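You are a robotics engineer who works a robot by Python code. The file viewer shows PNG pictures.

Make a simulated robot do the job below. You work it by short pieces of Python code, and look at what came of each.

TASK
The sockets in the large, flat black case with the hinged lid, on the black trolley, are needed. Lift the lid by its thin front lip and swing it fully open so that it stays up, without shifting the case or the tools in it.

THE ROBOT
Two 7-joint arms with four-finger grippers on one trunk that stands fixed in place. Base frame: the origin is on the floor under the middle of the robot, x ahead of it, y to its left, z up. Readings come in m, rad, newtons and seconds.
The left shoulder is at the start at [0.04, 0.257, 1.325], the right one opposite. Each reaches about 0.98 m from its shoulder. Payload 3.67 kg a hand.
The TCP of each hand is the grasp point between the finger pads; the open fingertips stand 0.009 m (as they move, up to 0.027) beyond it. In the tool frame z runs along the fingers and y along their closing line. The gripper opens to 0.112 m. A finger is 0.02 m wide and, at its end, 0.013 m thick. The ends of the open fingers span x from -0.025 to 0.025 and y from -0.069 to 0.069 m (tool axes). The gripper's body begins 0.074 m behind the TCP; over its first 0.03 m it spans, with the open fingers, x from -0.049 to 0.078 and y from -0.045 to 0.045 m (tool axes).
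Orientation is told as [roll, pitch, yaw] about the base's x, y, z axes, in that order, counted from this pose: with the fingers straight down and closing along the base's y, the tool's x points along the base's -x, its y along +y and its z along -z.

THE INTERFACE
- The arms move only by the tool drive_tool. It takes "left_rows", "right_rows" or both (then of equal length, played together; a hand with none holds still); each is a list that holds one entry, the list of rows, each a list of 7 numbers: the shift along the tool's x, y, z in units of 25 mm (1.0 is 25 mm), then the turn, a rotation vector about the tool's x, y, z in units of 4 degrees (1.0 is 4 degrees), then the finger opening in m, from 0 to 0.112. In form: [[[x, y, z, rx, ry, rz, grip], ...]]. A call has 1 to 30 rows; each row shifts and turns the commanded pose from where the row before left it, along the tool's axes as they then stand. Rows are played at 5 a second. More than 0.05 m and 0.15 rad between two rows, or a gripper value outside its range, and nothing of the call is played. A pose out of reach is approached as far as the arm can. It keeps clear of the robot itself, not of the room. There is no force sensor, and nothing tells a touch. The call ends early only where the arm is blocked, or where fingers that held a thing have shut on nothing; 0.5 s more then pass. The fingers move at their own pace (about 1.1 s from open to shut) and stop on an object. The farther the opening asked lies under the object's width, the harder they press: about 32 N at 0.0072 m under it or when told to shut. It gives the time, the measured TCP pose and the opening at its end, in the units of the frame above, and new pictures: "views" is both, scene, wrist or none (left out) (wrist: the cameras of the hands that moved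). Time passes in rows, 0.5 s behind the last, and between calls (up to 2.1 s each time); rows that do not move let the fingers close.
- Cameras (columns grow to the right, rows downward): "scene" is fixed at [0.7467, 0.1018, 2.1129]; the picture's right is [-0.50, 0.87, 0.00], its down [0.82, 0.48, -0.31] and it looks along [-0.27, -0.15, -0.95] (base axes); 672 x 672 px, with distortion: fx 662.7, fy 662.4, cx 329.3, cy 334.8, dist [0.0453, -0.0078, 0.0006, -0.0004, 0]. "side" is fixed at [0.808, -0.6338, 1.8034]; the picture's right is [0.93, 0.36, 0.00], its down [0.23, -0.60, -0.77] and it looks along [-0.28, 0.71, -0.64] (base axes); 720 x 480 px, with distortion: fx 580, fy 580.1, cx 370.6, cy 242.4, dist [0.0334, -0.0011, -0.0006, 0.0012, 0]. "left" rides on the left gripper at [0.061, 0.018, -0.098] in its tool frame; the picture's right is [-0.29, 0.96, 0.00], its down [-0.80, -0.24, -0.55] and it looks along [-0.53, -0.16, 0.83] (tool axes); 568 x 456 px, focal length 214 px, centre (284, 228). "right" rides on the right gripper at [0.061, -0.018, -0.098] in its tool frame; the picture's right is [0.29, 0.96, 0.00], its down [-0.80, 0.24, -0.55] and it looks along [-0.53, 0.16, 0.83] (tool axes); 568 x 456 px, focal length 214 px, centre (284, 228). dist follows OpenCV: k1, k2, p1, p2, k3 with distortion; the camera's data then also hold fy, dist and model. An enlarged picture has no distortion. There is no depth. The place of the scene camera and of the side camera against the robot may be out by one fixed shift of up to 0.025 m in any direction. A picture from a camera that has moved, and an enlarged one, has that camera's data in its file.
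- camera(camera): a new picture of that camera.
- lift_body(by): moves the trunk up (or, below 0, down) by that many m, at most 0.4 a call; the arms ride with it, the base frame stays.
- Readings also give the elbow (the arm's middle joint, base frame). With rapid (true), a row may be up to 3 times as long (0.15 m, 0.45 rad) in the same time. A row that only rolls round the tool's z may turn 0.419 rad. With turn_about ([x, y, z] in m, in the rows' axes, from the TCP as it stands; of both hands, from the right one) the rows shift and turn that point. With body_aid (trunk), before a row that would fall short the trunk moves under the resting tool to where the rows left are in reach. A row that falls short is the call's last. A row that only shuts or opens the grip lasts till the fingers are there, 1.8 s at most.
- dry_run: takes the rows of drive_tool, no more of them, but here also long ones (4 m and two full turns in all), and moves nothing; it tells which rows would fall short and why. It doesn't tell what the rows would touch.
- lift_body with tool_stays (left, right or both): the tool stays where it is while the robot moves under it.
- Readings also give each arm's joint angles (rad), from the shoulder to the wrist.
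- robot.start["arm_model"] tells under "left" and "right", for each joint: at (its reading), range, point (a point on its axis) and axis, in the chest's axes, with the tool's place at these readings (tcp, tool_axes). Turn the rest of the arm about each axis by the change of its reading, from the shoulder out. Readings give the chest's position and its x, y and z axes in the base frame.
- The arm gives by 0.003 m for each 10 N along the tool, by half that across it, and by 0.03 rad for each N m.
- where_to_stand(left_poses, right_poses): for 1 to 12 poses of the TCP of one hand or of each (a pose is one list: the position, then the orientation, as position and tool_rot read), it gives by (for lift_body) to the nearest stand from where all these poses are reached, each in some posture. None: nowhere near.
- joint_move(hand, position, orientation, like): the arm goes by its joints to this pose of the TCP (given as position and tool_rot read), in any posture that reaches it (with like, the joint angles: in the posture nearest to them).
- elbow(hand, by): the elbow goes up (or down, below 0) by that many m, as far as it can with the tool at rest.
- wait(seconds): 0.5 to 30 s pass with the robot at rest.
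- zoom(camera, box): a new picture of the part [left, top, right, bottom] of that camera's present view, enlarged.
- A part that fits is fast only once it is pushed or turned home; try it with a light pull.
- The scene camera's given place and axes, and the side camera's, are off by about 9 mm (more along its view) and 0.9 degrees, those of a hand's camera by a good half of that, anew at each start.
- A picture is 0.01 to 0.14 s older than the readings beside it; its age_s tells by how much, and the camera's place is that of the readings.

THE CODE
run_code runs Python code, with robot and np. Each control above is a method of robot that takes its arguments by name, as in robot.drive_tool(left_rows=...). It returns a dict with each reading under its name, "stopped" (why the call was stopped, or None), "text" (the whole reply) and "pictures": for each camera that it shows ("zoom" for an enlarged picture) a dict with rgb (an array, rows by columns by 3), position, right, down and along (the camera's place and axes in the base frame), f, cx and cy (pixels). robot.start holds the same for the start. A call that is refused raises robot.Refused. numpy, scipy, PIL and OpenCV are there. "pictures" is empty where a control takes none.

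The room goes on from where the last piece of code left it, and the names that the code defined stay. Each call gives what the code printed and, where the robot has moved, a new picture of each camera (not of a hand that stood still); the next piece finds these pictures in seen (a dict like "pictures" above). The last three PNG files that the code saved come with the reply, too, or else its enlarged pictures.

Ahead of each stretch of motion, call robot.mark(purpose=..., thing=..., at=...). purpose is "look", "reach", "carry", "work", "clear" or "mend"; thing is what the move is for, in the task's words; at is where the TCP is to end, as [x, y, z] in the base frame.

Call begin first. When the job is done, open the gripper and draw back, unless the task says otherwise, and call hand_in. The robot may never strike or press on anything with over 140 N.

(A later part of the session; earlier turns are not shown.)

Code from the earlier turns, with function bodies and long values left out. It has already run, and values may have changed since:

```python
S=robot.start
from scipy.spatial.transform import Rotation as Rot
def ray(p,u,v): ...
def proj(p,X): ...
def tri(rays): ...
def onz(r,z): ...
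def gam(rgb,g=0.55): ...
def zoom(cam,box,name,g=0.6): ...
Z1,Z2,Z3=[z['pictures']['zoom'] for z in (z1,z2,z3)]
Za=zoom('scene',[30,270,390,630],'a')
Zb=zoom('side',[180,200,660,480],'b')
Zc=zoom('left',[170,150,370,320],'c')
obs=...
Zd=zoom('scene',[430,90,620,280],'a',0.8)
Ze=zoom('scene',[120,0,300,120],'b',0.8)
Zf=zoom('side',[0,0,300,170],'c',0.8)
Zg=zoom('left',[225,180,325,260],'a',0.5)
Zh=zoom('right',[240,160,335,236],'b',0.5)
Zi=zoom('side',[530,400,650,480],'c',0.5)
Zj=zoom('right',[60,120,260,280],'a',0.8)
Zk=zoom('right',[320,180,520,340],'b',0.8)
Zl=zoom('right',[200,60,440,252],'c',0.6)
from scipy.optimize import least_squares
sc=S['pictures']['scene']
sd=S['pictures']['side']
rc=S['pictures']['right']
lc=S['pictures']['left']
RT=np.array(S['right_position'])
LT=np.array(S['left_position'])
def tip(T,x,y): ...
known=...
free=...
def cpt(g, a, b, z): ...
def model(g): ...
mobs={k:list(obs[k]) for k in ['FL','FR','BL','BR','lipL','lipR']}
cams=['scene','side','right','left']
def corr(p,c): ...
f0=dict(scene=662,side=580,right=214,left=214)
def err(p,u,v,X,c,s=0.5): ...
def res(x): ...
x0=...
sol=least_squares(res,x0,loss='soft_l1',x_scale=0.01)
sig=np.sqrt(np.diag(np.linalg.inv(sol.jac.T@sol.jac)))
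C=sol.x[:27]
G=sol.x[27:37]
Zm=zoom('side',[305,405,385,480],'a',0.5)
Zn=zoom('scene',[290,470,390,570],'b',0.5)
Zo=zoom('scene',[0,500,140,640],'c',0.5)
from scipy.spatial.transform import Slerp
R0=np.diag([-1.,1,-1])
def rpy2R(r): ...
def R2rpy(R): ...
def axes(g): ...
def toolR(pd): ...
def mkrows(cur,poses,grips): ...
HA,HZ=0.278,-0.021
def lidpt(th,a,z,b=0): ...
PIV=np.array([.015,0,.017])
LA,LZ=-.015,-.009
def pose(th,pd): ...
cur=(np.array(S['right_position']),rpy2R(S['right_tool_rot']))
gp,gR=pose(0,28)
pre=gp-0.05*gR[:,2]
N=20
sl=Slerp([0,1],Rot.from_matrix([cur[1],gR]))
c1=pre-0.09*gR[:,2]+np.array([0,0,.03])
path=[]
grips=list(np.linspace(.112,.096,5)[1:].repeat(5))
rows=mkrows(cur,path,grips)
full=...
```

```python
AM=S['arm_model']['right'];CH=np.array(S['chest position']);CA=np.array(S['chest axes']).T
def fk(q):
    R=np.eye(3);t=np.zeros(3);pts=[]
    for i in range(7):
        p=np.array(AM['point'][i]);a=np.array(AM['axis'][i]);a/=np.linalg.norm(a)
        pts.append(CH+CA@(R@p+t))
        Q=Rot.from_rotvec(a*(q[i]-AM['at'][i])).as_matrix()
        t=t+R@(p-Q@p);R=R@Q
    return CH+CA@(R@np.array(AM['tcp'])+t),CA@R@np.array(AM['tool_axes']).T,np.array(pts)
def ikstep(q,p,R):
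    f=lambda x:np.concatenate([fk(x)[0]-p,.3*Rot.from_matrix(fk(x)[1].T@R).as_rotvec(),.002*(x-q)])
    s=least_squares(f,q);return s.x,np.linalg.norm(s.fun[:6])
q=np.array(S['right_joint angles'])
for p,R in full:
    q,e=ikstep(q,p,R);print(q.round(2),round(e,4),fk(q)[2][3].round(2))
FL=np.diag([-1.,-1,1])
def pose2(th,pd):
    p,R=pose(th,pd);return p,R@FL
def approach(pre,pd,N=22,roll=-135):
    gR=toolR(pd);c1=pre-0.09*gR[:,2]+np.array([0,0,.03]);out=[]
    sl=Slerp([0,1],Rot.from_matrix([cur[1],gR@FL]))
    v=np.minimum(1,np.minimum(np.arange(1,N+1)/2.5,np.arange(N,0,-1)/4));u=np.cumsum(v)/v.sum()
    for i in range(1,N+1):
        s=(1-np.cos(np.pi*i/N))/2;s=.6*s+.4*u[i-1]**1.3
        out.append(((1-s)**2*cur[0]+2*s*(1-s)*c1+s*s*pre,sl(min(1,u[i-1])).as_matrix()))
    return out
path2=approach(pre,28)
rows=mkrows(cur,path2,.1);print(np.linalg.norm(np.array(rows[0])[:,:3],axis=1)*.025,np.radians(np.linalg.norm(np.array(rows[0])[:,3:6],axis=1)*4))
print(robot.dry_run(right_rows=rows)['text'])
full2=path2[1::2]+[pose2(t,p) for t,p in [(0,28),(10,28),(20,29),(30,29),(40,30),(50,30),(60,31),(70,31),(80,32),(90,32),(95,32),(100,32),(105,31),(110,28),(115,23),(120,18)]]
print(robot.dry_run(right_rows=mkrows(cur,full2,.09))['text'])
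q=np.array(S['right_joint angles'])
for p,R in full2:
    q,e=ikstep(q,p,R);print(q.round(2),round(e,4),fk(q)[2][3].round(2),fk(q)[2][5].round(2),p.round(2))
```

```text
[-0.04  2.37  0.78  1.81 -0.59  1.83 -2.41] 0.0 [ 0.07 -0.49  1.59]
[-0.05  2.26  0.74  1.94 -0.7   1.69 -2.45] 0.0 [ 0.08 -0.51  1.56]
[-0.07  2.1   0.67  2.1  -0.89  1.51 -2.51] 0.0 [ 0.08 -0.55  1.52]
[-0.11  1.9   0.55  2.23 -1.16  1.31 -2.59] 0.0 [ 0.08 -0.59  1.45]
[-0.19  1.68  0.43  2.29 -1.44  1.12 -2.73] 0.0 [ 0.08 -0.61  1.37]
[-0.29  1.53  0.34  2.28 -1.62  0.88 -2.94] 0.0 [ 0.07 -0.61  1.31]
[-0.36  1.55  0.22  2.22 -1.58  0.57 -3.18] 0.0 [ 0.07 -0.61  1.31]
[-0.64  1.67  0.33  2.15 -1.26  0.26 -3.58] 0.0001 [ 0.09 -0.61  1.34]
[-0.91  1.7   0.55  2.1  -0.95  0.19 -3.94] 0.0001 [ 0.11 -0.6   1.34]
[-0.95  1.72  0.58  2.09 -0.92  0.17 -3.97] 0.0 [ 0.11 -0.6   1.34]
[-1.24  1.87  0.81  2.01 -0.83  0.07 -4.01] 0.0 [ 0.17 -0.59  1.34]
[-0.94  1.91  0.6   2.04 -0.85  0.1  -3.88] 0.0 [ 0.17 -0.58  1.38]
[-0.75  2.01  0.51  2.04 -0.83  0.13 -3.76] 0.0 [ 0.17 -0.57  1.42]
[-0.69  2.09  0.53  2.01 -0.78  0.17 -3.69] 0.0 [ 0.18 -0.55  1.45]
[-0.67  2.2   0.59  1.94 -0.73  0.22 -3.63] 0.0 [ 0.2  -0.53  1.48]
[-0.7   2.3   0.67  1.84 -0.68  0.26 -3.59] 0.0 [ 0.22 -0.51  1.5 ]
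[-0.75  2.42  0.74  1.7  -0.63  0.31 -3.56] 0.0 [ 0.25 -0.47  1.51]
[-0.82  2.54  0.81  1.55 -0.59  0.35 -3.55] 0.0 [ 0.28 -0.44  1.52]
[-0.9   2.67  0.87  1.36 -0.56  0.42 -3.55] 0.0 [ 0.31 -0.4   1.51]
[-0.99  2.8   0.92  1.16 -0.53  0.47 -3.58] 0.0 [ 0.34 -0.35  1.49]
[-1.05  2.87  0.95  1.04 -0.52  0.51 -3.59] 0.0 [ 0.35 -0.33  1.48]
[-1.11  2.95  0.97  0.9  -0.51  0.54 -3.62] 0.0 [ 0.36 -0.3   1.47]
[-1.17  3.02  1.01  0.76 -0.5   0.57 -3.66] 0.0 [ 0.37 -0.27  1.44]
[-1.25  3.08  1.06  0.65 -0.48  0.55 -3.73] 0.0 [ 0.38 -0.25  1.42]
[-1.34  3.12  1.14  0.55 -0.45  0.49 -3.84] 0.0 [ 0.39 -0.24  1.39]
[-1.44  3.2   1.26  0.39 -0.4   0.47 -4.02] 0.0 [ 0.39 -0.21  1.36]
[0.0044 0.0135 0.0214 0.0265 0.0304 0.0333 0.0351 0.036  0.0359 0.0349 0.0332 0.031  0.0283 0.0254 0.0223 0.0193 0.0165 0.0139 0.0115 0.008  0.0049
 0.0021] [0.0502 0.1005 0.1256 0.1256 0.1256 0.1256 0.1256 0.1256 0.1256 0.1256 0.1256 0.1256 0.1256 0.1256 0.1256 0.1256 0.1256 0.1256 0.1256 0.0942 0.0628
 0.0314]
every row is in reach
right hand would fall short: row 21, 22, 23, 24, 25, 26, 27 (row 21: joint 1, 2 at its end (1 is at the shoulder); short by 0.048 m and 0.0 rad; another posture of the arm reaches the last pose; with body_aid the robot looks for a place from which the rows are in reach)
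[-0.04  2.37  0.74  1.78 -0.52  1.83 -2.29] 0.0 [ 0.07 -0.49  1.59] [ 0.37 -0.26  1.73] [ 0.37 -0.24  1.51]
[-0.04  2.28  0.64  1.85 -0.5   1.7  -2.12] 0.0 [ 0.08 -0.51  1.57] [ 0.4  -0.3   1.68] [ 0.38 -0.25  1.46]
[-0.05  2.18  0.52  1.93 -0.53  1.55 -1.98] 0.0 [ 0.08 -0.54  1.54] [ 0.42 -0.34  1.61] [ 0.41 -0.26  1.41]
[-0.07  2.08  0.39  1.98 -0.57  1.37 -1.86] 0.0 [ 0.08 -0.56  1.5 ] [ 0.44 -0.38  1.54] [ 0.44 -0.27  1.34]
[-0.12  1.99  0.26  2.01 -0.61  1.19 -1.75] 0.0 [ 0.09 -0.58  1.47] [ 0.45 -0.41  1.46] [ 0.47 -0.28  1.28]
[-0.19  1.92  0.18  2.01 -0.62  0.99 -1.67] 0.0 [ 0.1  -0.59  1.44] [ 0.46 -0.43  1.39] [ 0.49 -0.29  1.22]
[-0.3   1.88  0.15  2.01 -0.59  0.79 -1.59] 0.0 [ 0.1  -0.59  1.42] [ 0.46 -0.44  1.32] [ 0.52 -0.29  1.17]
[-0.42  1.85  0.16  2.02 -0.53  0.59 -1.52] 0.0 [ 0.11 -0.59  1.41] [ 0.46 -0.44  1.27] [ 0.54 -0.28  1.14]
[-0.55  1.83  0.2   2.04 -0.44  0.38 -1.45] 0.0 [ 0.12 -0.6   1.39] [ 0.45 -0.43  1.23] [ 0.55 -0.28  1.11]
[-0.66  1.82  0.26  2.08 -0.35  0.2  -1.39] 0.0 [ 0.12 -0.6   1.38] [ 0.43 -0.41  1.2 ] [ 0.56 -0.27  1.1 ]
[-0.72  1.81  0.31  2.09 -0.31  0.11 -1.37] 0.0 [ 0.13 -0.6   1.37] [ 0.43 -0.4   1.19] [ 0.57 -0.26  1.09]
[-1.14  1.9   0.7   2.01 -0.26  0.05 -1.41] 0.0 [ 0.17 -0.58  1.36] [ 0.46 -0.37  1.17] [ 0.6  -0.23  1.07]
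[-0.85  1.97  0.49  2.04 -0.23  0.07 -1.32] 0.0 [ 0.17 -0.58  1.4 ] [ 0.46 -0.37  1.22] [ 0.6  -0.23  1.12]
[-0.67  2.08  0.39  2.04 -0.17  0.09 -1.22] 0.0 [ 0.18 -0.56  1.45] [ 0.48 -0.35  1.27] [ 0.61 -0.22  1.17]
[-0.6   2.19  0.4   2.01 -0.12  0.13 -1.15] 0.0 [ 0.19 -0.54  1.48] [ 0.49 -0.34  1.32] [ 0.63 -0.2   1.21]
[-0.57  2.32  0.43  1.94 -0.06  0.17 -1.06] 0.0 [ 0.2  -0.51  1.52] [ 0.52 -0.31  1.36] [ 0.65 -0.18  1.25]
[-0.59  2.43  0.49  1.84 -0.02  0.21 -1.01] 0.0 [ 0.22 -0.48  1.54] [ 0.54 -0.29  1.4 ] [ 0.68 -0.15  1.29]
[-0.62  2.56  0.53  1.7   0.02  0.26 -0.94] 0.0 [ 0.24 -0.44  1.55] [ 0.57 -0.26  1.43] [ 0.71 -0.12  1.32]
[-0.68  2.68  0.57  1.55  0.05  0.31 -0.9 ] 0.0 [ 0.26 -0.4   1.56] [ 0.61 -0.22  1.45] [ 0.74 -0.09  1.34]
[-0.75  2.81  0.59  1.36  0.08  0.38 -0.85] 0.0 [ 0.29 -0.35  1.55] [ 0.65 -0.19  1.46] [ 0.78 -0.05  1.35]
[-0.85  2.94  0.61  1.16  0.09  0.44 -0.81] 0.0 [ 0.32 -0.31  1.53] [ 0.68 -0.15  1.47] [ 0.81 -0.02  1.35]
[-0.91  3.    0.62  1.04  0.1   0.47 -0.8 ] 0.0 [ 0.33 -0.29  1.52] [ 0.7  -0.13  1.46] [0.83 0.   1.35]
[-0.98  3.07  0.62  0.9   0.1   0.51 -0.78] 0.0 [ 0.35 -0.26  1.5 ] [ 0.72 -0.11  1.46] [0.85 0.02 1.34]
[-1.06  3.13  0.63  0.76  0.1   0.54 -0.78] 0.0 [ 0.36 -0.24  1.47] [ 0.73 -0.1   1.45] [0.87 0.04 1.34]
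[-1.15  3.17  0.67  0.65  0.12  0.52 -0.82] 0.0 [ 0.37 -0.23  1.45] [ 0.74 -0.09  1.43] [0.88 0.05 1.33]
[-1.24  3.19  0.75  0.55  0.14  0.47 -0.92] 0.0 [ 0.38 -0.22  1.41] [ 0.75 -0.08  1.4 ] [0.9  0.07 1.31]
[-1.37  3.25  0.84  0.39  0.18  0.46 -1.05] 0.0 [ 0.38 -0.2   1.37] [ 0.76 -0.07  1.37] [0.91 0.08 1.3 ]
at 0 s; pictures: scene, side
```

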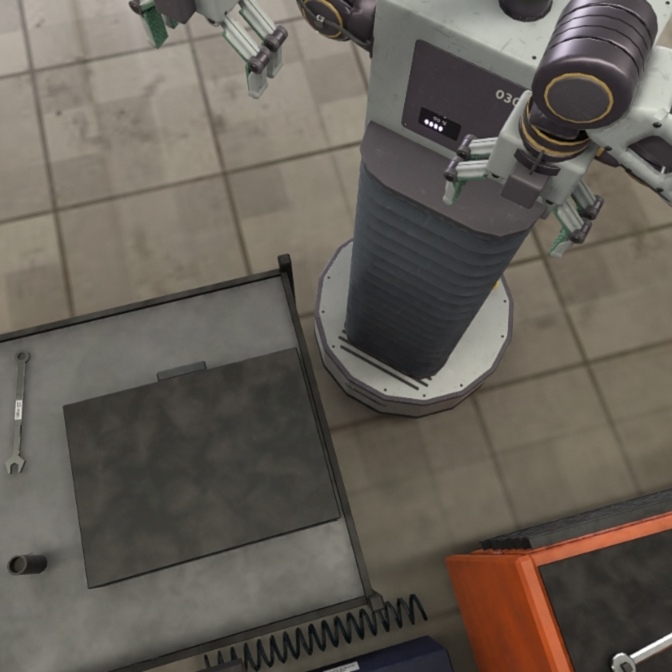

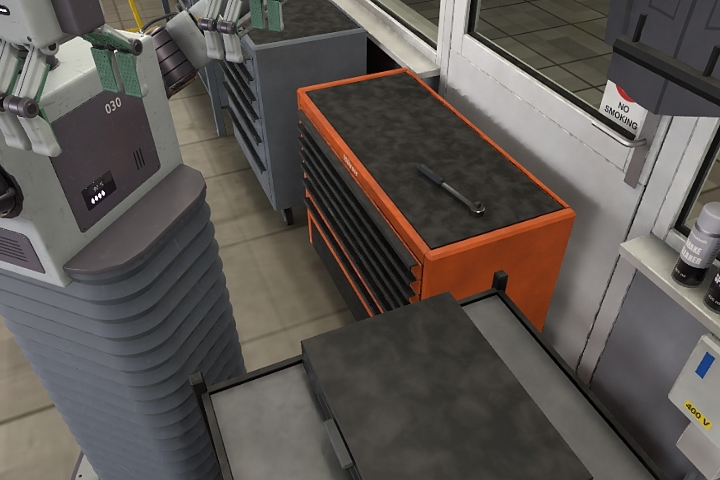

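```python
RG=np.array(AM['range']);q0=np.array(S['right_joint angles'])
def ik_q1(q1,seed,p,R):
    def f(y):
        a,b,_=fk(np.r_[q1,y]);return np.concatenate([a-p,.3*Rot.from_matrix(b.T@R).as_rotvec()])
    s=least_squares(f,seed);return np.r_[q1,s.x],np.linalg.norm(s.fun)
pre1=gp-0.07*gR[:,2]+np.array([0,0,.01])
n,w,up=axes(G)
cands=[]
for nm,RR,seeds in [('top',gR@FL,[[1.1,-.3,2.1,-.8,.5,-1.0]]),('under',gR,[[1.1,-.3,2.1,-.8,.5,-4.1],[1.1,-.3,2.1,2.0,-.5,-1.0]])]:
  for sd_ in seeds:
    for q1 in [0.0,0.2,.4,.6,.8,1.0,1.3,1.6]:
        q,e=ik_q1(q1,np.array(sd_),pre1,RR)
        tr=np.array([fk(q0+(q-q0)*s)[0] for s in np.linspace(0,1,21)])
        d=(pre1-tr[0])/np.linalg.norm(pre1-tr[0]);dev=np.linalg.norm(np.cross(tr-tr[0],d),axis=1).max()
        ok=np.all((q>RG[:,0])&(q<RG[:,1]))
        print(nm,q.round(2),round(e,4),ok,'elbow',fk(q)[2][3].round(2),'dev',dev.round(3),'minz',tr[:,2].min().round(3))
        cands.append((nm,q))
```

```text
top [ 0.    1.5  -0.26  2.13 -1.27  0.36 -0.57] 0.0 True elbow [ 0.07 -0.61  1.29] dev 0.107 minz 1.11
top [ 0.2   1.53 -0.47  2.13 -1.22  0.33 -0.6 ] 0.0 True elbow [ 0.07 -0.61  1.3 ] dev 0.119 minz 1.11
top [ 0.4   1.54 -0.68  2.13 -1.2   0.32 -0.61] 0.0 True elbow [ 0.08 -0.61  1.31] dev 0.133 minz 1.11
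top [ 0.6   1.55 -0.88  2.13 -1.19  0.32 -0.62] 0.0 True elbow [ 0.08 -0.61  1.31] dev 0.148 minz 1.11
top [ 0.8   1.55 -1.08  2.13 -1.18  0.31 -0.62] 0.0 True elbow [ 0.08 -0.61  1.31] dev 0.163 minz 1.11
top [ 1.    1.55 -1.28  2.13 -1.17  0.31 -0.63] 0.0 True elbow [ 0.08 -0.61  1.31] dev 0.177 minz 1.11
top [ 1.3   1.55 -1.59  2.13 -1.16  0.3  -0.64] 0.0 True elbow [ 0.08 -0.61  1.31] dev 0.197 minz 1.11
top [ 1.6   1.55 -1.89  2.13  1.99 -0.3  -3.78] 0.0 False elbow [ 0.08 -0.61  1.32] dev 0.266 minz 1.11
under [ 0.    1.5  -0.26  2.13 -1.27  0.36 -3.71] 0.0 False elbow [ 0.07 -0.61  1.29] dev 0.107 minz 1.11
under [ 0.2   1.53 -0.47  2.13 -1.22  0.33 -3.74] 0.0 False elbow [ 0.07 -0.61  1.3 ] dev 0.119 minz 1.11
under [ 0.4   1.54 -0.68  2.13 -1.2   0.32 -3.75] 0.0 False elbow [ 0.08 -0.61  1.31] dev 0.133 minz 1.11
under [ 0.6   1.55 -0.88  2.13 -1.19  0.32 -3.76] 0.0 False elbow [ 0.08 -0.61  1.31] dev 0.148 minz 1.11
under [ 0.8   1.55 -1.08  2.13 -1.18  0.31 -3.77] 0.0 False elbow [ 0.08 -0.61  1.31] dev 0.163 minz 1.11
under [ 1.    1.55 -1.28  2.13 -1.17  0.31 -3.77] 0.0 False elbow [ 0.08 -0.61  1.31] dev 0.177 minz 1.11
under [ 1.3   1.55 -1.59  2.13 -1.16  0.3  -3.78] 0.0 False elbow [ 0.08 -0.61  1.31] dev 0.197 minz 1.11
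under [ 1.6   1.55 -1.89  2.13 -1.15  0.3  -3.78] 0.0 False elbow [ 0.08 -0.61  1.32] dev 0.214 minz 1.11
under [ 0.    1.5  -0.26  2.13  1.88 -0.36 -0.57] 0.0 True elbow [ 0.07 -0.61  1.29] dev 0.21 minz 1.11
under [ 0.2   1.53 -0.47  2.13  1.92 -0.33 -0.6 ] 0.0 True elbow [ 0.07 -0.61  1.3 ] dev 0.214 minz 1.11
under [ 0.4   1.54 -0.68  2.13  1.94 -0.32 -0.61] 0.0 True elbow [ 0.08 -0.61  1.31] dev 0.221 minz 1.11
under [ 0.6   1.55 -0.88  2.13  1.95 -0.32 -0.62] 0.0 True elbow [ 0.08 -0.61  1.31] dev 0.228 minz 1.11
under [ 0.8   1.55 -1.08  2.13  1.96 -0.31 -0.62] 0.0 True elbow [ 0.08 -0.61  1.31] dev 0.236 minz 1.11
under [ 1.    1.55 -1.28  2.13  1.97 -0.31 -0.63] 0.0 True elbow [ 0.08 -0.61  1.31] dev 0.244 minz 1.11
under [ 1.3   1.55 -1.59  2.13  1.98 -0.3  -0.64] 0.0 True elbow [ 0.08 -0.61  1.31] dev 0.255 minz 1.11
under [ 1.6   1.55 -1.89  2.13  1.99 -0.3  -0.64] 0.0 True elbow [ 0.08 -0.61  1.32] dev 0.266 minz 1.11
at 0 s; pictures: none, as the robot has not moved
```

```python
def ik_q2(q2,seed,p,R):
    mk=lambda y:np.r_[y[0],q2,y[1:]]
    def f(y):
        a,b,_=fk(mk(y));return np.concatenate([a-p,.3*Rot.from_matrix(b.T@R).as_rotvec()])
    s=least_squares(f,seed);return mk(s.x),np.linalg.norm(s.fun)
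arc=[(0,28),(10,28),(20,29),(30,29),(40,30),(50,30),(60,31),(70,31),(80,32),(90,32),(95,32),(100,32),(105,31),(110,28),(115,23),(120,18)]
cands={}
for nm,RR,sd_ in [('top',gR@FL,[-.2,0,2.1,-1.3,.5,-.6]),('under',gR,[-.2,0,2.1,1.8,-.5,-.6])]:
    for q2 in [1.35,1.2,1.05,.9,.75]:
        q,e=ik_q2(q2,np.array(sd_),pre1,RR)
        tr=np.array([fk(q0+(q-q0)*s)[0] for s in np.linspace(0,1,21)])
        d=(pre1-tr[0])/np.linalg.norm(pre1-tr[0]);dev=np.linalg.norm(np.cross(tr-tr[0],d),axis=1).max()
        ok=np.all((q>RG[:,0])&(q<RG[:,1]))
        print(nm,q.round(2),round(e,4),ok,'elbow',fk(q)[2][3].round(2),'dev',dev.round(3),'minz',tr[:,2].min().round(3))
        cands[nm,q2]=q
q=cands['top',1.2]
for s in np.linspace(0,1,11):
    p,R,pts=fk(q0+(q-q0)*s);print(p.round(3),R[:,2].round(2),pts[5].round(2))
for t,pd in arc:
    q,e=ikstep(q,*pose2(t,pd));print(t,q.round(2),round(e,4),fk(q)[2][3].round(2))
```

```text
top [-0.15  1.35 -0.04  2.13 -1.43  0.49 -0.5 ] 0.0 True elbow [ 0.06 -0.6   1.24] dev 0.107 minz 1.11
top [-0.16  1.2   0.03  2.13 -1.54  0.63 -0.47] 0.0 True elbow [ 0.05 -0.59  1.19] dev 0.115 minz 1.11
top [-0.14  1.05  0.08  2.13 -1.63  0.76 -0.48] 0.0 True elbow [ 0.05 -0.56  1.15] dev 0.124 minz 1.11
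top [-0.11  0.9   0.12  2.13 -1.71  0.89 -0.49] 0.0 True elbow [ 0.05 -0.54  1.11] dev 0.134 minz 1.11
top [-0.08  0.75  0.16  2.13 -1.79  1.03 -0.52] 0.0 True elbow [ 0.05 -0.5   1.07] dev 0.144 minz 1.11
under [-0.16  1.35 -0.04  2.13  1.72 -0.49 -0.5 ] 0.0 True elbow [ 0.06 -0.6   1.24] dev 0.214 minz 1.11
under [-0.16  1.2   0.03  2.13  1.6  -0.63 -0.47] 0.0 True elbow [ 0.05 -0.59  1.19] dev 0.226 minz 1.11
under [-0.14  1.05  0.08  2.13  1.51 -0.76 -0.48] 0.0 True elbow [ 0.05 -0.56  1.15] dev 0.242 minz 1.11
under [-0.11  0.9   0.12  2.13  1.43 -0.89 -0.5 ] 0.0 True elbow [ 0.05 -0.54  1.11] dev 0.26 minz 1.11
under [-0.08  0.75  0.16  2.13  1.35 -1.03 -0.52] 0.0 True elbow [ 0.05 -0.5   1.07] dev 0.28 minz 1.11
[ 0.355 -0.237  1.526] [ 0.  0. -1.] [ 0.35 -0.24  1.75]
[ 0.397 -0.271  1.493] [ 0.08  0.1  -0.99] [ 0.38 -0.29  1.71]
[ 0.434 -0.303  1.455] [ 0.15  0.19 -0.97] [ 0.4  -0.35  1.67]
[ 0.467 -0.33   1.411] [ 0.22  0.26 -0.94] [ 0.42 -0.39  1.62]
[ 0.495 -0.35   1.364] [ 0.29  0.33 -0.9 ] [ 0.43 -0.42  1.56]
[ 0.518 -0.361  1.314] [ 0.35  0.39 -0.85] [ 0.44 -0.45  1.5 ]
[ 0.535 -0.363  1.263] [ 0.41  0.44 -0.8 ] [ 0.44 -0.46  1.44]
[ 0.546 -0.356  1.216] [ 0.47  0.49 -0.73] [ 0.44 -0.46  1.38]
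[ 0.553 -0.338  1.172] [ 0.53  0.54 -0.66] [ 0.44 -0.46  1.32]
[ 0.555 -0.311  1.137] [ 0.58  0.58 -0.57] [ 0.43 -0.44  1.26]
[ 0.553 -0.277  1.11 ] [ 0.62  0.62 -0.47] [ 0.42 -0.42  1.21]
0 [ 0.13  0.97 -0.26  2.01 -1.78  0.7  -0.43] 0.0 [ 0.1  -0.54  1.12]
10 [ 0.22  0.98 -0.25  2.04 -1.78  0.78 -0.33] 0.0 [ 0.12 -0.55  1.14]
20 [ 0.38  0.96 -0.29  2.04 -1.81  0.9  -0.23] 0.0 [ 0.15 -0.54  1.14]
30 [ 0.54  0.9  -0.34  2.01 -1.84  1.   -0.16] 0.0 [ 0.18 -0.53  1.15]
40 [ 0.73  0.81 -0.42  1.94 -1.88  1.11 -0.11] 0.0 [ 0.23 -0.5   1.16]
50 [ 0.88  0.71 -0.48  1.84 -1.92  1.17 -0.08] 0.0 [ 0.27 -0.48  1.17]
60 [ 1.02  0.6  -0.55  1.7  -1.96  1.22 -0.07] 0.0 [ 0.31 -0.44  1.19]
70 [ 1.13  0.48 -0.6   1.55 -2.    1.22 -0.08] 0.0 [ 0.34 -0.4   1.21]
80 [ 1.23  0.36 -0.65  1.36 -2.03  1.21 -0.12] 0.0 [ 0.37 -0.36  1.24]
90 [ 1.32  0.24 -0.68  1.16 -2.05  1.16 -0.17] 0.0 [ 0.38 -0.32  1.26]
95 [ 1.36  0.18 -0.7   1.04 -2.06  1.12 -0.21] 0.0 [ 0.39 -0.3   1.27]
100 [ 1.4   0.11 -0.7   0.9  -2.06  1.08 -0.26] 0.0 [ 0.39 -0.27  1.29]
105 [ 1.43  0.04 -0.7   0.76 -2.05  1.02 -0.32] 0.0 [ 0.39 -0.25  1.3 ]
110 [ 1.45 -0.02 -0.68  0.65 -2.03  0.93 -0.4 ] 0.0 [ 0.39 -0.23  1.31]
115 [ 1.44 -0.07 -0.64  0.55 -1.99  0.8  -0.51] 0.0 [ 0.39 -0.21  1.3 ]
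120 [ 1.45 -0.15 -0.57  0.39 -1.9   0.68 -0.71] 0.0 [ 0.39 -0.19  1.31]
at 0 s; pictures: none, as the robot has not moved
```

```python
robot.mark(purpose='reach',thing="the lid's thin front lip",at=[float(v) for v in gp])
r=robot.joint_move(hand='right',position=[float(v) for v in pre1],orientation=[float(v) for v in R2rpy(gR@FL)],like=[float(v) for v in cands['top',1.05]])
print(r['text']);print(pre1,R2rpy(gR@FL))
cmd=(pre1.copy(),gR@FL)
```

```text
time_s: 6.1
left_position: [0.3353, 0.1114, 1.4658]
left_tool_rot: [0.0, 0.001, 0.002]
left_finger_gap: 0.1119
left_joint angles: [2.185, 0.707, -1.253, 1.918, -0.817, 2.009, -1.674]
left_elbow: [0.2691, 0.4609, 1.4988]
right_position: [0.5539, -0.2766, 1.1104]
right_tool_rot: [0.0, 1.081, -2.358]
right_finger_gap: 0.1122
right_joint angles: [-0.159, 1.063, 0.089, 2.147, -1.625, 0.75, -0.471]
right_elbow: [0.0445, -0.5648, 1.1516]
trunk travel left (down, up): [-0.445, 0.069]
chest position: [0.0042, -0.0012, 1.3248]
chest axes: [[1.0, 0.0, -0.0033], [0.0, 1.0, 0.0009], [0.0033, -0.0009, 1.0]]
[ 0.5534 -0.2773  1.1101] [ 0.      1.0821 -2.3567]
at 6 s; pictures: scene, right, side
```

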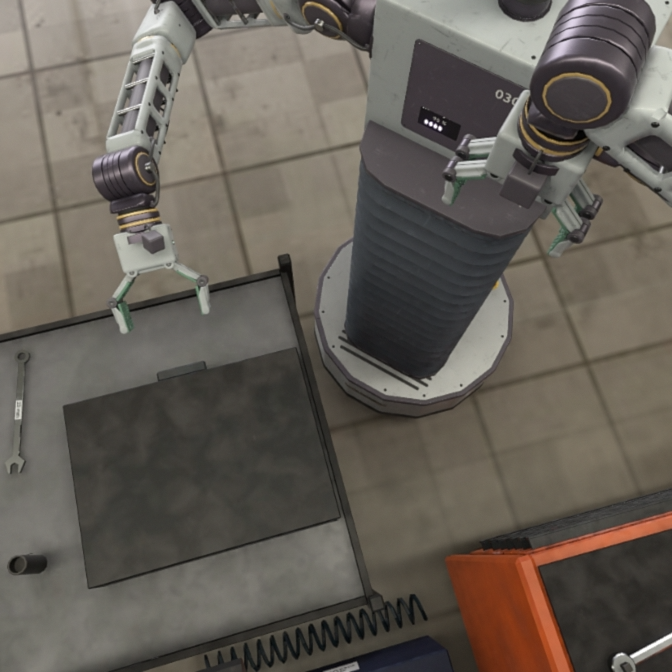

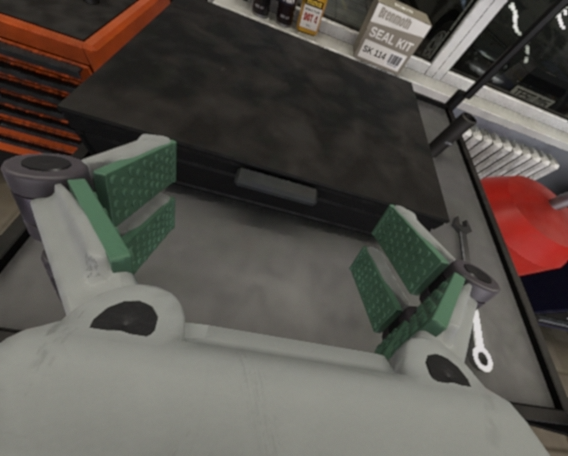

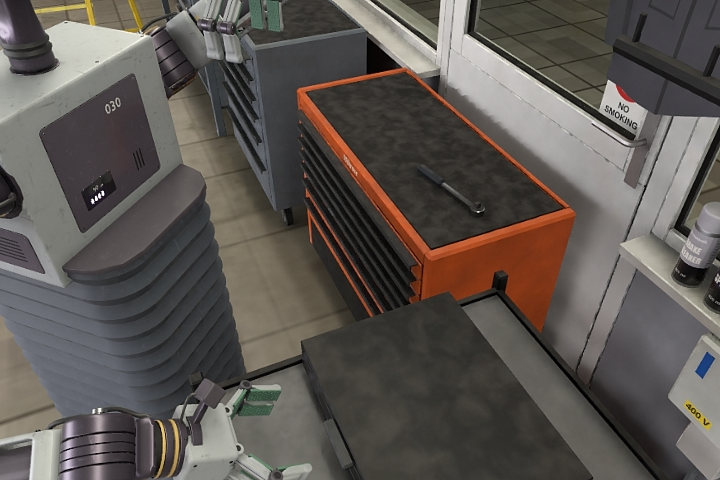

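```python
r1=r;rc1=seen['right'];rc1['cam']='right'
def zm(cam,box,name,g=.55):
    p=zoom(cam,box,name,g);p['cam']=cam;return p
Y1=zm('right',[220,145,335,237],'a',.45)
Y2=zm('side',[220,370,380,480],'b')
Y3=zm('scene',[95,260,235,400],'c')
print(proj(corr(Y1,C),[model(G)['lipL'],model(G)['lipR']]))
```

```text
[[ 76.1268 191.9795]
 [465.4711 298.4112]]
at 6 s; pictures: a.png, b.png, c.png
```

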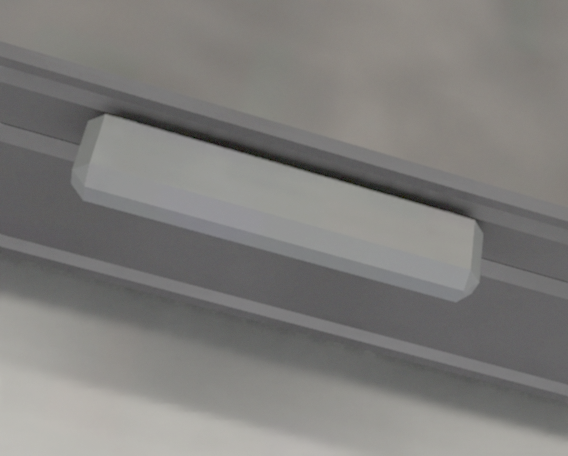

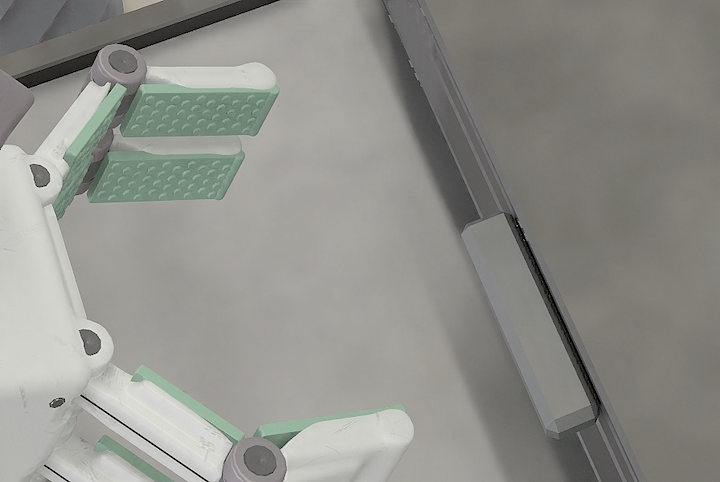

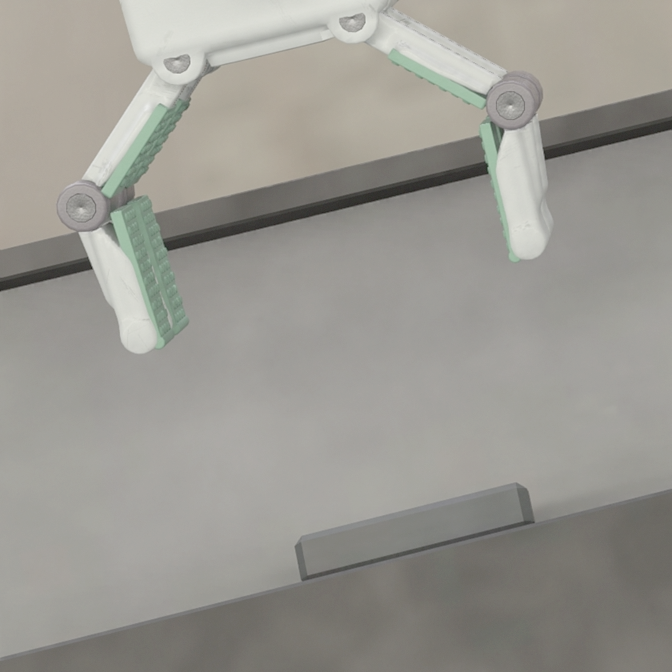

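```python
Y4=zm('right',[30,70,145,162],'a',.45)
Y5=zm('right',[385,170,500,262],'b',.45)
Y6=zm('right',[370,55,485,147],'c',.45)
print(proj(corr(Y4,C),model(G)['FL']),proj(corr(Y5,C),model(G)['FR']),proj(corr(Y6,C),model(G)['BR']))
```

```text
[[119.6311 199.2976]] [[313.9751 268.2949]] [[199.3283 148.3242]]
at 6 s; pictures: a.png, b.png, c.png
```

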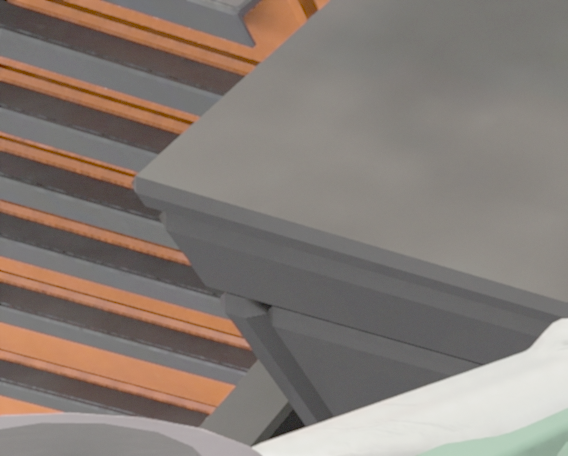

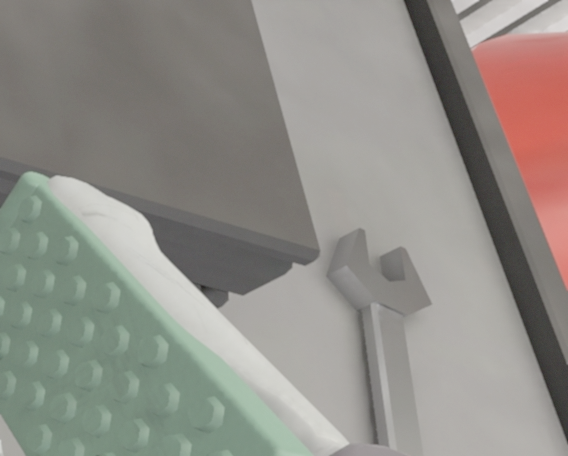

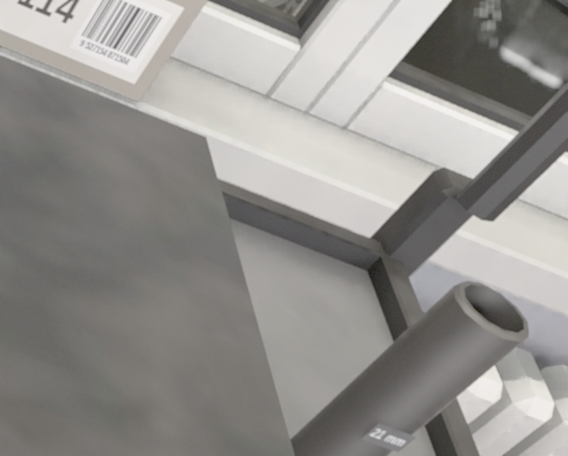

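```python
T1=np.array(r1['right_position']);R1=rpy2R(r1['right_tool_rot'])
tp=lambda x,y:T1+R1@np.array([x,y*.056,.009])
known2=known+[(Y2,277,92,tp(.025,-1)),(Y2,256,135,tp(.005,-1)),(Y2,242,156,tp(-.005,-1)),(Y2,221,198,tp(-.025,-1)),(Y3,165,346,tp(.025,1)),(Y3,187,324,tp(-.025,1)),(Y3,512,261,tp(.025,-1))]
def model2(g):
    W,D,H,ld,lw,lt,th,c,ai,b0=g[4:14];e=.0012
    m=dict(FL=cpt(g,e/2,W/2-e/2,-e/2),FR=cpt(g,e/2,-W/2+e/2,-e/2),BL=cpt(g,D-e/2,W/2-e/2,-e/2),BR=cpt(g,D-e/2,-W/2+e/2,-e/2),FLb=cpt(g,0,W/2,-H),FRb=cpt(g,0,-W/2,-H))
    for s,k in((1,'L'),(-1,'R')):
        bi=b0+s*(lw/2-c);bo=b0+s*lw/2
        m['tf'+k]=cpt(g,-ld+c,bi,lt);m['tb'+k]=cpt(g,ai-c,bi,lt)
        m['ft'+k]=cpt(g,-ld,bi,lt-c);m['fb'+k]=cpt(g,-ld,bi,lt-th+c)
        m['eft'+k]=cpt(g,-ld+c,bo,lt-c);m['ebt'+k]=cpt(g,ai-c,bo,lt-c);m['efb'+k]=cpt(g,-ld+c,bo,lt-th+c)
    return m
mo={k:list(mobs[k]) for k in['FL','FR','BL','BR','FLb','FRb']}
mo['FL'].append((Y4,136,177));mo['FR'].append((Y5,318,252));mo['BR'].append((Y6,206,138))
lo={'tbL':[(Y1,105,114),(Z1,408,328),(Zm,279,86)],'tfL':[(Y1,87,165),(Zm,232,106)],'tbR':[(Y1,475,219),(Z1,187,382),(Zm,408,369)],'tfR':[(Y1,470,268),(Zm,356,390)],
'ftL':[(Y1,83,185),(Z1,399,291),(Zm,218,118)],'ftR':[(Y1,463,291),(Z1,181,344),(Zm,341,404)],'fbL':[(Y1,85,201)],'fbR':[(Y1,458,302)],
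'eftL':[(Y1,73,172),(Z1,409,296)],'ebtL':[(Y1,89,121),(Z1,416,330)],'eftR':[(Y1,479,281),(Z1,175,354),(Zm,361,410)],'ebtR':[(Y1,483,231),(Z1,181,388),(Zm,413,388)],'efbR':[(Zm,361,419)]}
def res2(x):
    c=x[:27];g=x[27:41];F=x[41:].reshape(-1,3);r=[]
    for i,n in enumerate(cams):
        k=1 if i<2 else .55
        r+=[c[i*6:i*6+3]/(np.array([.006,.006,.01])*k),c[i*6+3:i*6+6]/(.011*k)]
    r.append(c[24:27]/.013)
    for p,u,v,X in known2:r.append(err(p,u,v,X,c,1.5 if p['cam']=='right' else 1.0))
    m=model2(g)
    for dd,s in((mo,.5),(lo,.3)):
      for k,o in dd.items():
        for p,u,v in o:r.append(err(p,u,v,m[k],c,s))
    for X,(k,o) in zip(F,free.items()):
        for p,u,v in o:r.append(err(p,u,v,X,c,1.0))
    return np.concatenate(r)
x0=np.concatenate([C,G[:7],[.02,.08,-.003,.01,.003,0,0],sol.x[37:]])
sol2=least_squares(res2,x0,loss='soft_l1',x_scale=0.01)
sig=np.sqrt(np.diag(np.linalg.inv(sol2.jac.T@sol2.jac)))
print(sol2.cost,len(sol2.fun),np.abs(sol2.fun).max());print(sol2.x[:24].reshape(4,6),sol2.x[24:27]);print(sol2.x[27:41],np.degrees(sol2.x[30]));print(sig[27:41])
C=sol2.x[:27];G=sol2.x[27:41]
n,w,up=axes(G)
def loc(X):X=np.array(X)-G[:3];return np.array([X@n,X@w,X[2]])
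def ona(p,u,v,a=0):
    o,d=ray(corr(p,C),u,v);return loc(o+d*(a-loc(o)[0])/(d@n))
def onb(p,u,v,b=0):
    o,d=ray(corr(p,C),u,v);return loc(o+d*(b-loc(o)[1])/(d@w))
print('seam',ona(Y1,0,122,.002),ona(Y1,567,281,.002),ona(Y4,400,339,.002),'bottom',ona(Y1,0,246),ona(Y1,567,396),'plate',ona(Y1,0,55),ona(Y1,0,66))
print('left seam',onb(Zg,42,113,G[4]/2),onb(Zg,516,323,G[4]/2),onb(Zg,523,350,G[4]/2),onb(Zg,33,132,G[4]/2))
```

```text
36.6087416752625 217 2.42005907004416
[[ 0.0002 -0.0006  0.0099  0.0022  0.0149 -0.0039]
 [ 0.0013 -0.0022  0.0024 -0.0114  0.0095  0.0023]
 [ 0.0016 -0.0002  0.0022 -0.0056 -0.0028 -0.0019]
 [-0.0007  0.0028 -0.0091 -0.0068 -0.0005  0.0012]] [-0.0038  0.0107 -0.0064]
[ 0.6164 -0.2164  1.0569  0.7858  0.3778  0.278   0.0626  0.0191  0.0801 -0.0062  0.0101  0.0029 -0.0011  0.0006] 45.024230794123184
[0.0005 0.0004 0.0007 0.0023 0.0008 0.0007 0.0025 0.0004 0.0003 0.0005 0.0004 0.0001 0.0004 0.0003]
seam [ 0.002   0.0591 -0.0238] [ 0.002  -0.065  -0.0238] [ 0.002   0.1585 -0.0231] bottom [ 0.      0.0587 -0.0646] [-0.     -0.0857 -0.0652] plate [-0.      0.0584 -0.003 ] [ 0.      0.0584 -0.0059]
left seam [ 0.0008  0.1889 -0.0188] [ 0.2761  0.1889 -0.0242] [ 0.2772  0.1889 -0.0006] [0.0006 0.1889 0.0013]
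at 6 s; pictures: none, as the robot has not moved
```

```python
HA,HZ=0.279,-0.024
PIV=np.array([-.015,0,.0156]);LA,LZ=-.0135,-.011;B0=.0005
def pose2(th,pd):
    R=toolR(pd)@FL;return lidpt(th,LA,LZ,B0)-R@PIV,R
gp,gR2=pose2(0,28)
def report(r,cmd):
    p=np.array(r['right_position']);R=rpy2R(r['right_tool_rot']);d=p-cmd[0]
    print('stopped',r['stopped'],'t',r['time_s'],'err(a,b,z) mm',np.array([d@n,d@w,d[2]])*1e3,'rot',Rot.from_matrix(cmd[1].T@R).as_rotvec(),'gap',r['right_finger_gap'],r['right_joint angles'],r['chest position'])
def drive(poses,grips):
    global cmd
    r=robot.drive_tool(right_rows=mkrows(cmd,poses,grips));cmd=poses[-1];report(r,cmd);return r
N=8;c1=gp-.035*gR2[:,2];ps=[]
for i in range(1,N+1):
    s=(1-np.cos(np.pi*i/N))/2;ps.append(((1-s)**2*cmd[0]+2*s*(1-s)*c1+s*s*gp,gR2))
print(robot.dry_run(right_rows=mkrows(cmd,ps+[pose2(*a) for a in arc[1:]],.09))['text'])
robot.mark(purpose='reach',thing="the lid's thin front lip",at=[float(v) for v in gp])
r=drive(ps,list(np.maximum(.092,.112-.004*np.arange(1,N+1))))
X1=zm('right',[170,150,410,342],'a',.5)
X2=zm('side',[270,385,410,480],'b')
X3=zm('scene',[120,310,240,430],'c')
```

```text
every row is in reach
stopped None t 8.1 err(a,b,z) mm [0.9787 0.0042 0.0509] rot [ 0.0051 -0.0021  0.0053] gap 0.0922 [0.133, 0.929, -0.243, 2.009, -1.801, 0.742, -0.422] [0.0046, -0.001, 1.3248]
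at 8 s; pictures: scene, right, side, a.png, b.png, c.png
```

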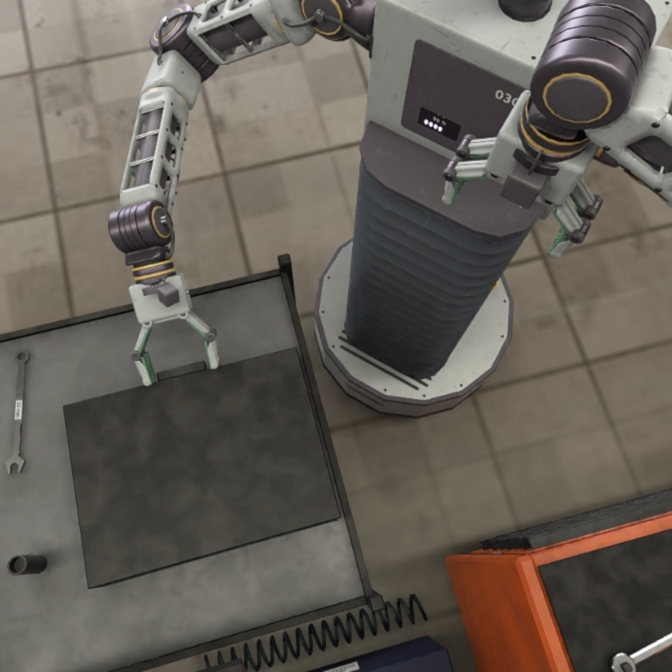

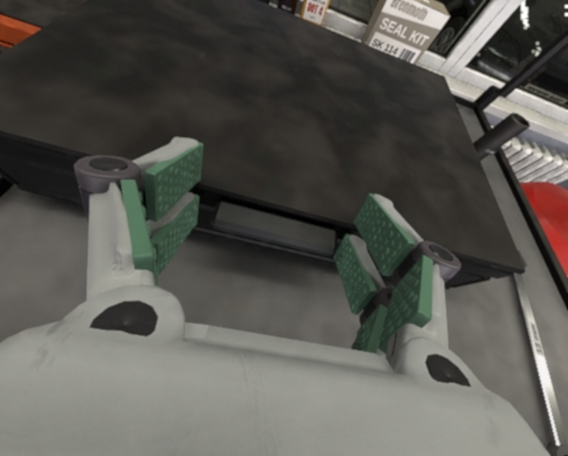

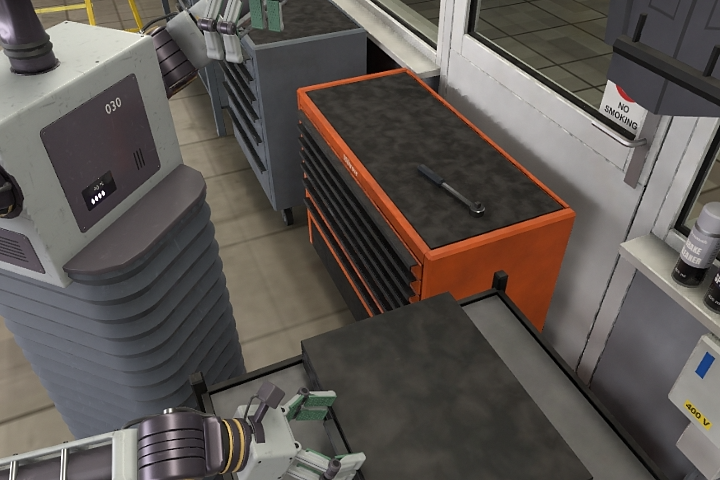

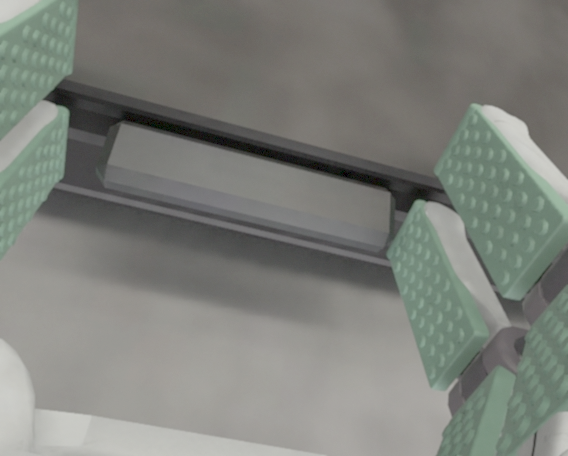

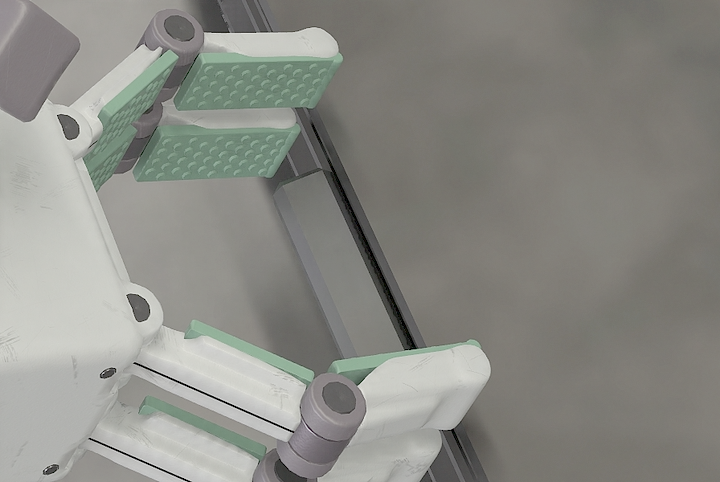

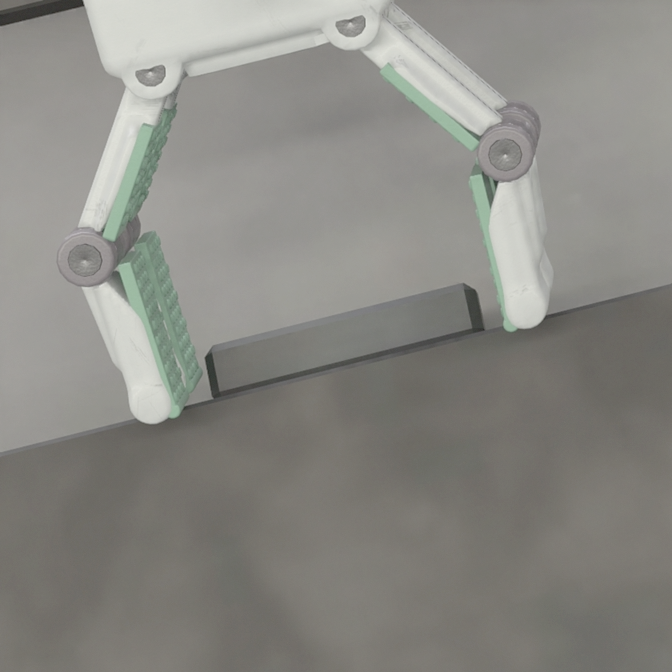

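```python
r2=r
def T(*o):
    X,e=tri([ray(corr(p,C),u,v) for p,u,v in o]);return loc(X)*1e3,e
print('L up',T((X1,68,109),(X2,299,129)));print('L lo',T((X1,63,176),(X2,272,177)))
print('R lo',T((X1,387,254),(X3,202,372)));print('R top',T((X1,473,104),(X3,177,415),(X2,475,339)))
print('lip ftL',T((X1,104,179),(X2,273,194),(X3,464,284)),'eftL',T((X1,97,170),(X3,476,290)),'eftR',T((X1,392,239),(X3,205,357)),'tbR',T((X1,390,192),(X3,219,391)),'tbL',T((X1,122,122),(X3,474,328),(X2,321,170)))
m=model2(G);print({k:loc(m[k])*1e3 for k in['ftL','eftL','eftR','tbR','tbL']})
T2=np.array(r['right_position']);R2=rpy2R(r['right_tool_rot'])
for x in(-.005,-.025):
    for y in(-1,1):print(x,y,loc(T2+R2@np.array([x,y*.046,.0178]))*1e3)
```

```text
L up (array([-5.1893, 52.4594, -4.8646]), [0.0004, 0.0004])
L lo (array([-14.3481,  52.7712, -24.3144]), [0.0003, 0.0003])
R lo (array([-15.7165, -42.568 , -21.638 ]), [0.0008, 0.0008])
R top (array([  8.5467, -43.3285,  22.6046]), [0.001, 0.0012, 0.0003])
lip ftL (array([-19.0096,  38.4633,  -9.2856]), [0.0014, 0.0004, 0.001]) eftL (array([-16.6679,  41.3138,  -9.7207]), [0.001, 0.001]) eftR (array([-16.2318, -38.7086, -10.1581]), [0.001, 0.001]) tbR (array([ -4.019 , -35.9267,  -6.3282]), [0.001, 0.001]) tbL (array([-4.0926, 38.497 , -6.1598]), [0.0012, 0.0006, 0.0007])
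{'ftL': array([-19.1288,  37.6952,  -9.1202]), 'eftL': array([-16.2056,  40.6184,  -9.1202]), 'eftR': array([-16.2056, -39.4996,  -9.1202]), 'tbR': array([ -4.0263, -36.5764,  -6.1971]), 'tbL': array([-4.0263, 37.6952, -6.1971])}
-0.005 -1 [-6.0026 46.6201 -2.8544]
-0.005 1 [ -5.8185 -45.3774  -3.5048]
-0.025 -1 [-15.4286  46.726  -20.4935]
-0.025 1 [-15.2445 -45.2716 -21.144 ]
at 8 s; pictures: none, as the robot has not moved
```

```python
def onzl(p,u,v,z):
    o,d=ray(corr(p,C),u,v);return loc(o+d*(z-loc(o)[2])/d[2])*1e3
print('hand: lip',onzl(X1,122,122,-.0062),onzl(X1,390,192,-.0062),onzl(X1,97,170,-.0091),onzl(X1,392,239,-.0091))
print('hand: tips',onzl(X1,68,109,-.003),onzl(X1,416,201,-.003),onzl(X1,63,176,-.021),onzl(X1,387,254,-.021))
print('scene: lip',onzl(X3,474,328,-.0062),onzl(X3,219,391,-.0062),'tips',onzl(X3,177,415,.023),onzl(X3,508,330,.023))
print('side: lip',onzl(X2,321,170,-.0062),'tips',onzl(X2,341,58,.023),onzl(X2,475,339,.023))
zz=loc(tp(.025,1))[2]
print('before scene',onzl(Y3,165,346,zz),onzl(Y3,512,261,zz),'side',onzl(Y2,277,92,zz),onzl(Y2,402,404,zz),loc(tp(.025,1)),loc(tp(.025,-1)))
```

```text
hand: lip [-3.7362 39.7026 -6.2   ] [ -3.95   -34.7826  -6.2   ] [-17.2904  42.0978  -9.1   ] [-16.5488 -37.1692  -9.1   ]
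hand: tips [-5.9895 52.2453 -3.    ] [ -6.6335 -40.9721  -3.    ] [-15.5733  52.1393 -21.    ] [-15.8279 -41.4365 -21.    ]
scene: lip [-4.1175 37.874  -6.2   ] [ -4.3702 -36.9097  -6.2   ] tips [  8.4762 -44.4448  23.    ] [ 7.9044 49.9769 23.    ]
side: lip [-4.3095 37.7714 -6.2   ] tips [ 8.2508 51.2085 23.    ] [  8.2681 -43.2462  23.    ]
before scene [-66.1287 -53.4543  71.3456] [-66.4151  59.2216  71.3456] side [-67.6916  58.3913  71.3456] [-67.3083 -54.4548  71.3456] [-0.0671 -0.0544  0.0713] [-0.0669  0.0576  0.0713]
at 8 s; pictures: none, as the robot has not moved
```

```python
B0=-.0025
gp,gR2=pose2(0,28)
robot.mark(purpose='reach',thing="the lid's thin front lip",at=[float(v) for v in gp])
GR=.076
r=drive([(gp,gR2)]*3,[.088,.082,GR])
X1=zm('right',[170,150,410,342],'a',.5)
X2=zm('side',[270,385,410,480],'b')
X3=zm('scene',[120,310,240,430],'c')
```

```text
stopped None t 9.2 err(a,b,z) mm [0.2714 2.5802 0.3509] rot [0.0033 0.0019 0.002 ] gap 0.08 [0.134, 0.927, -0.239, 2.0, -1.787, 0.738, -0.443] [0.0042, -0.0007, 1.3248]
at 9 s; pictures: scene, right, side, a.png, b.png, c.png
```

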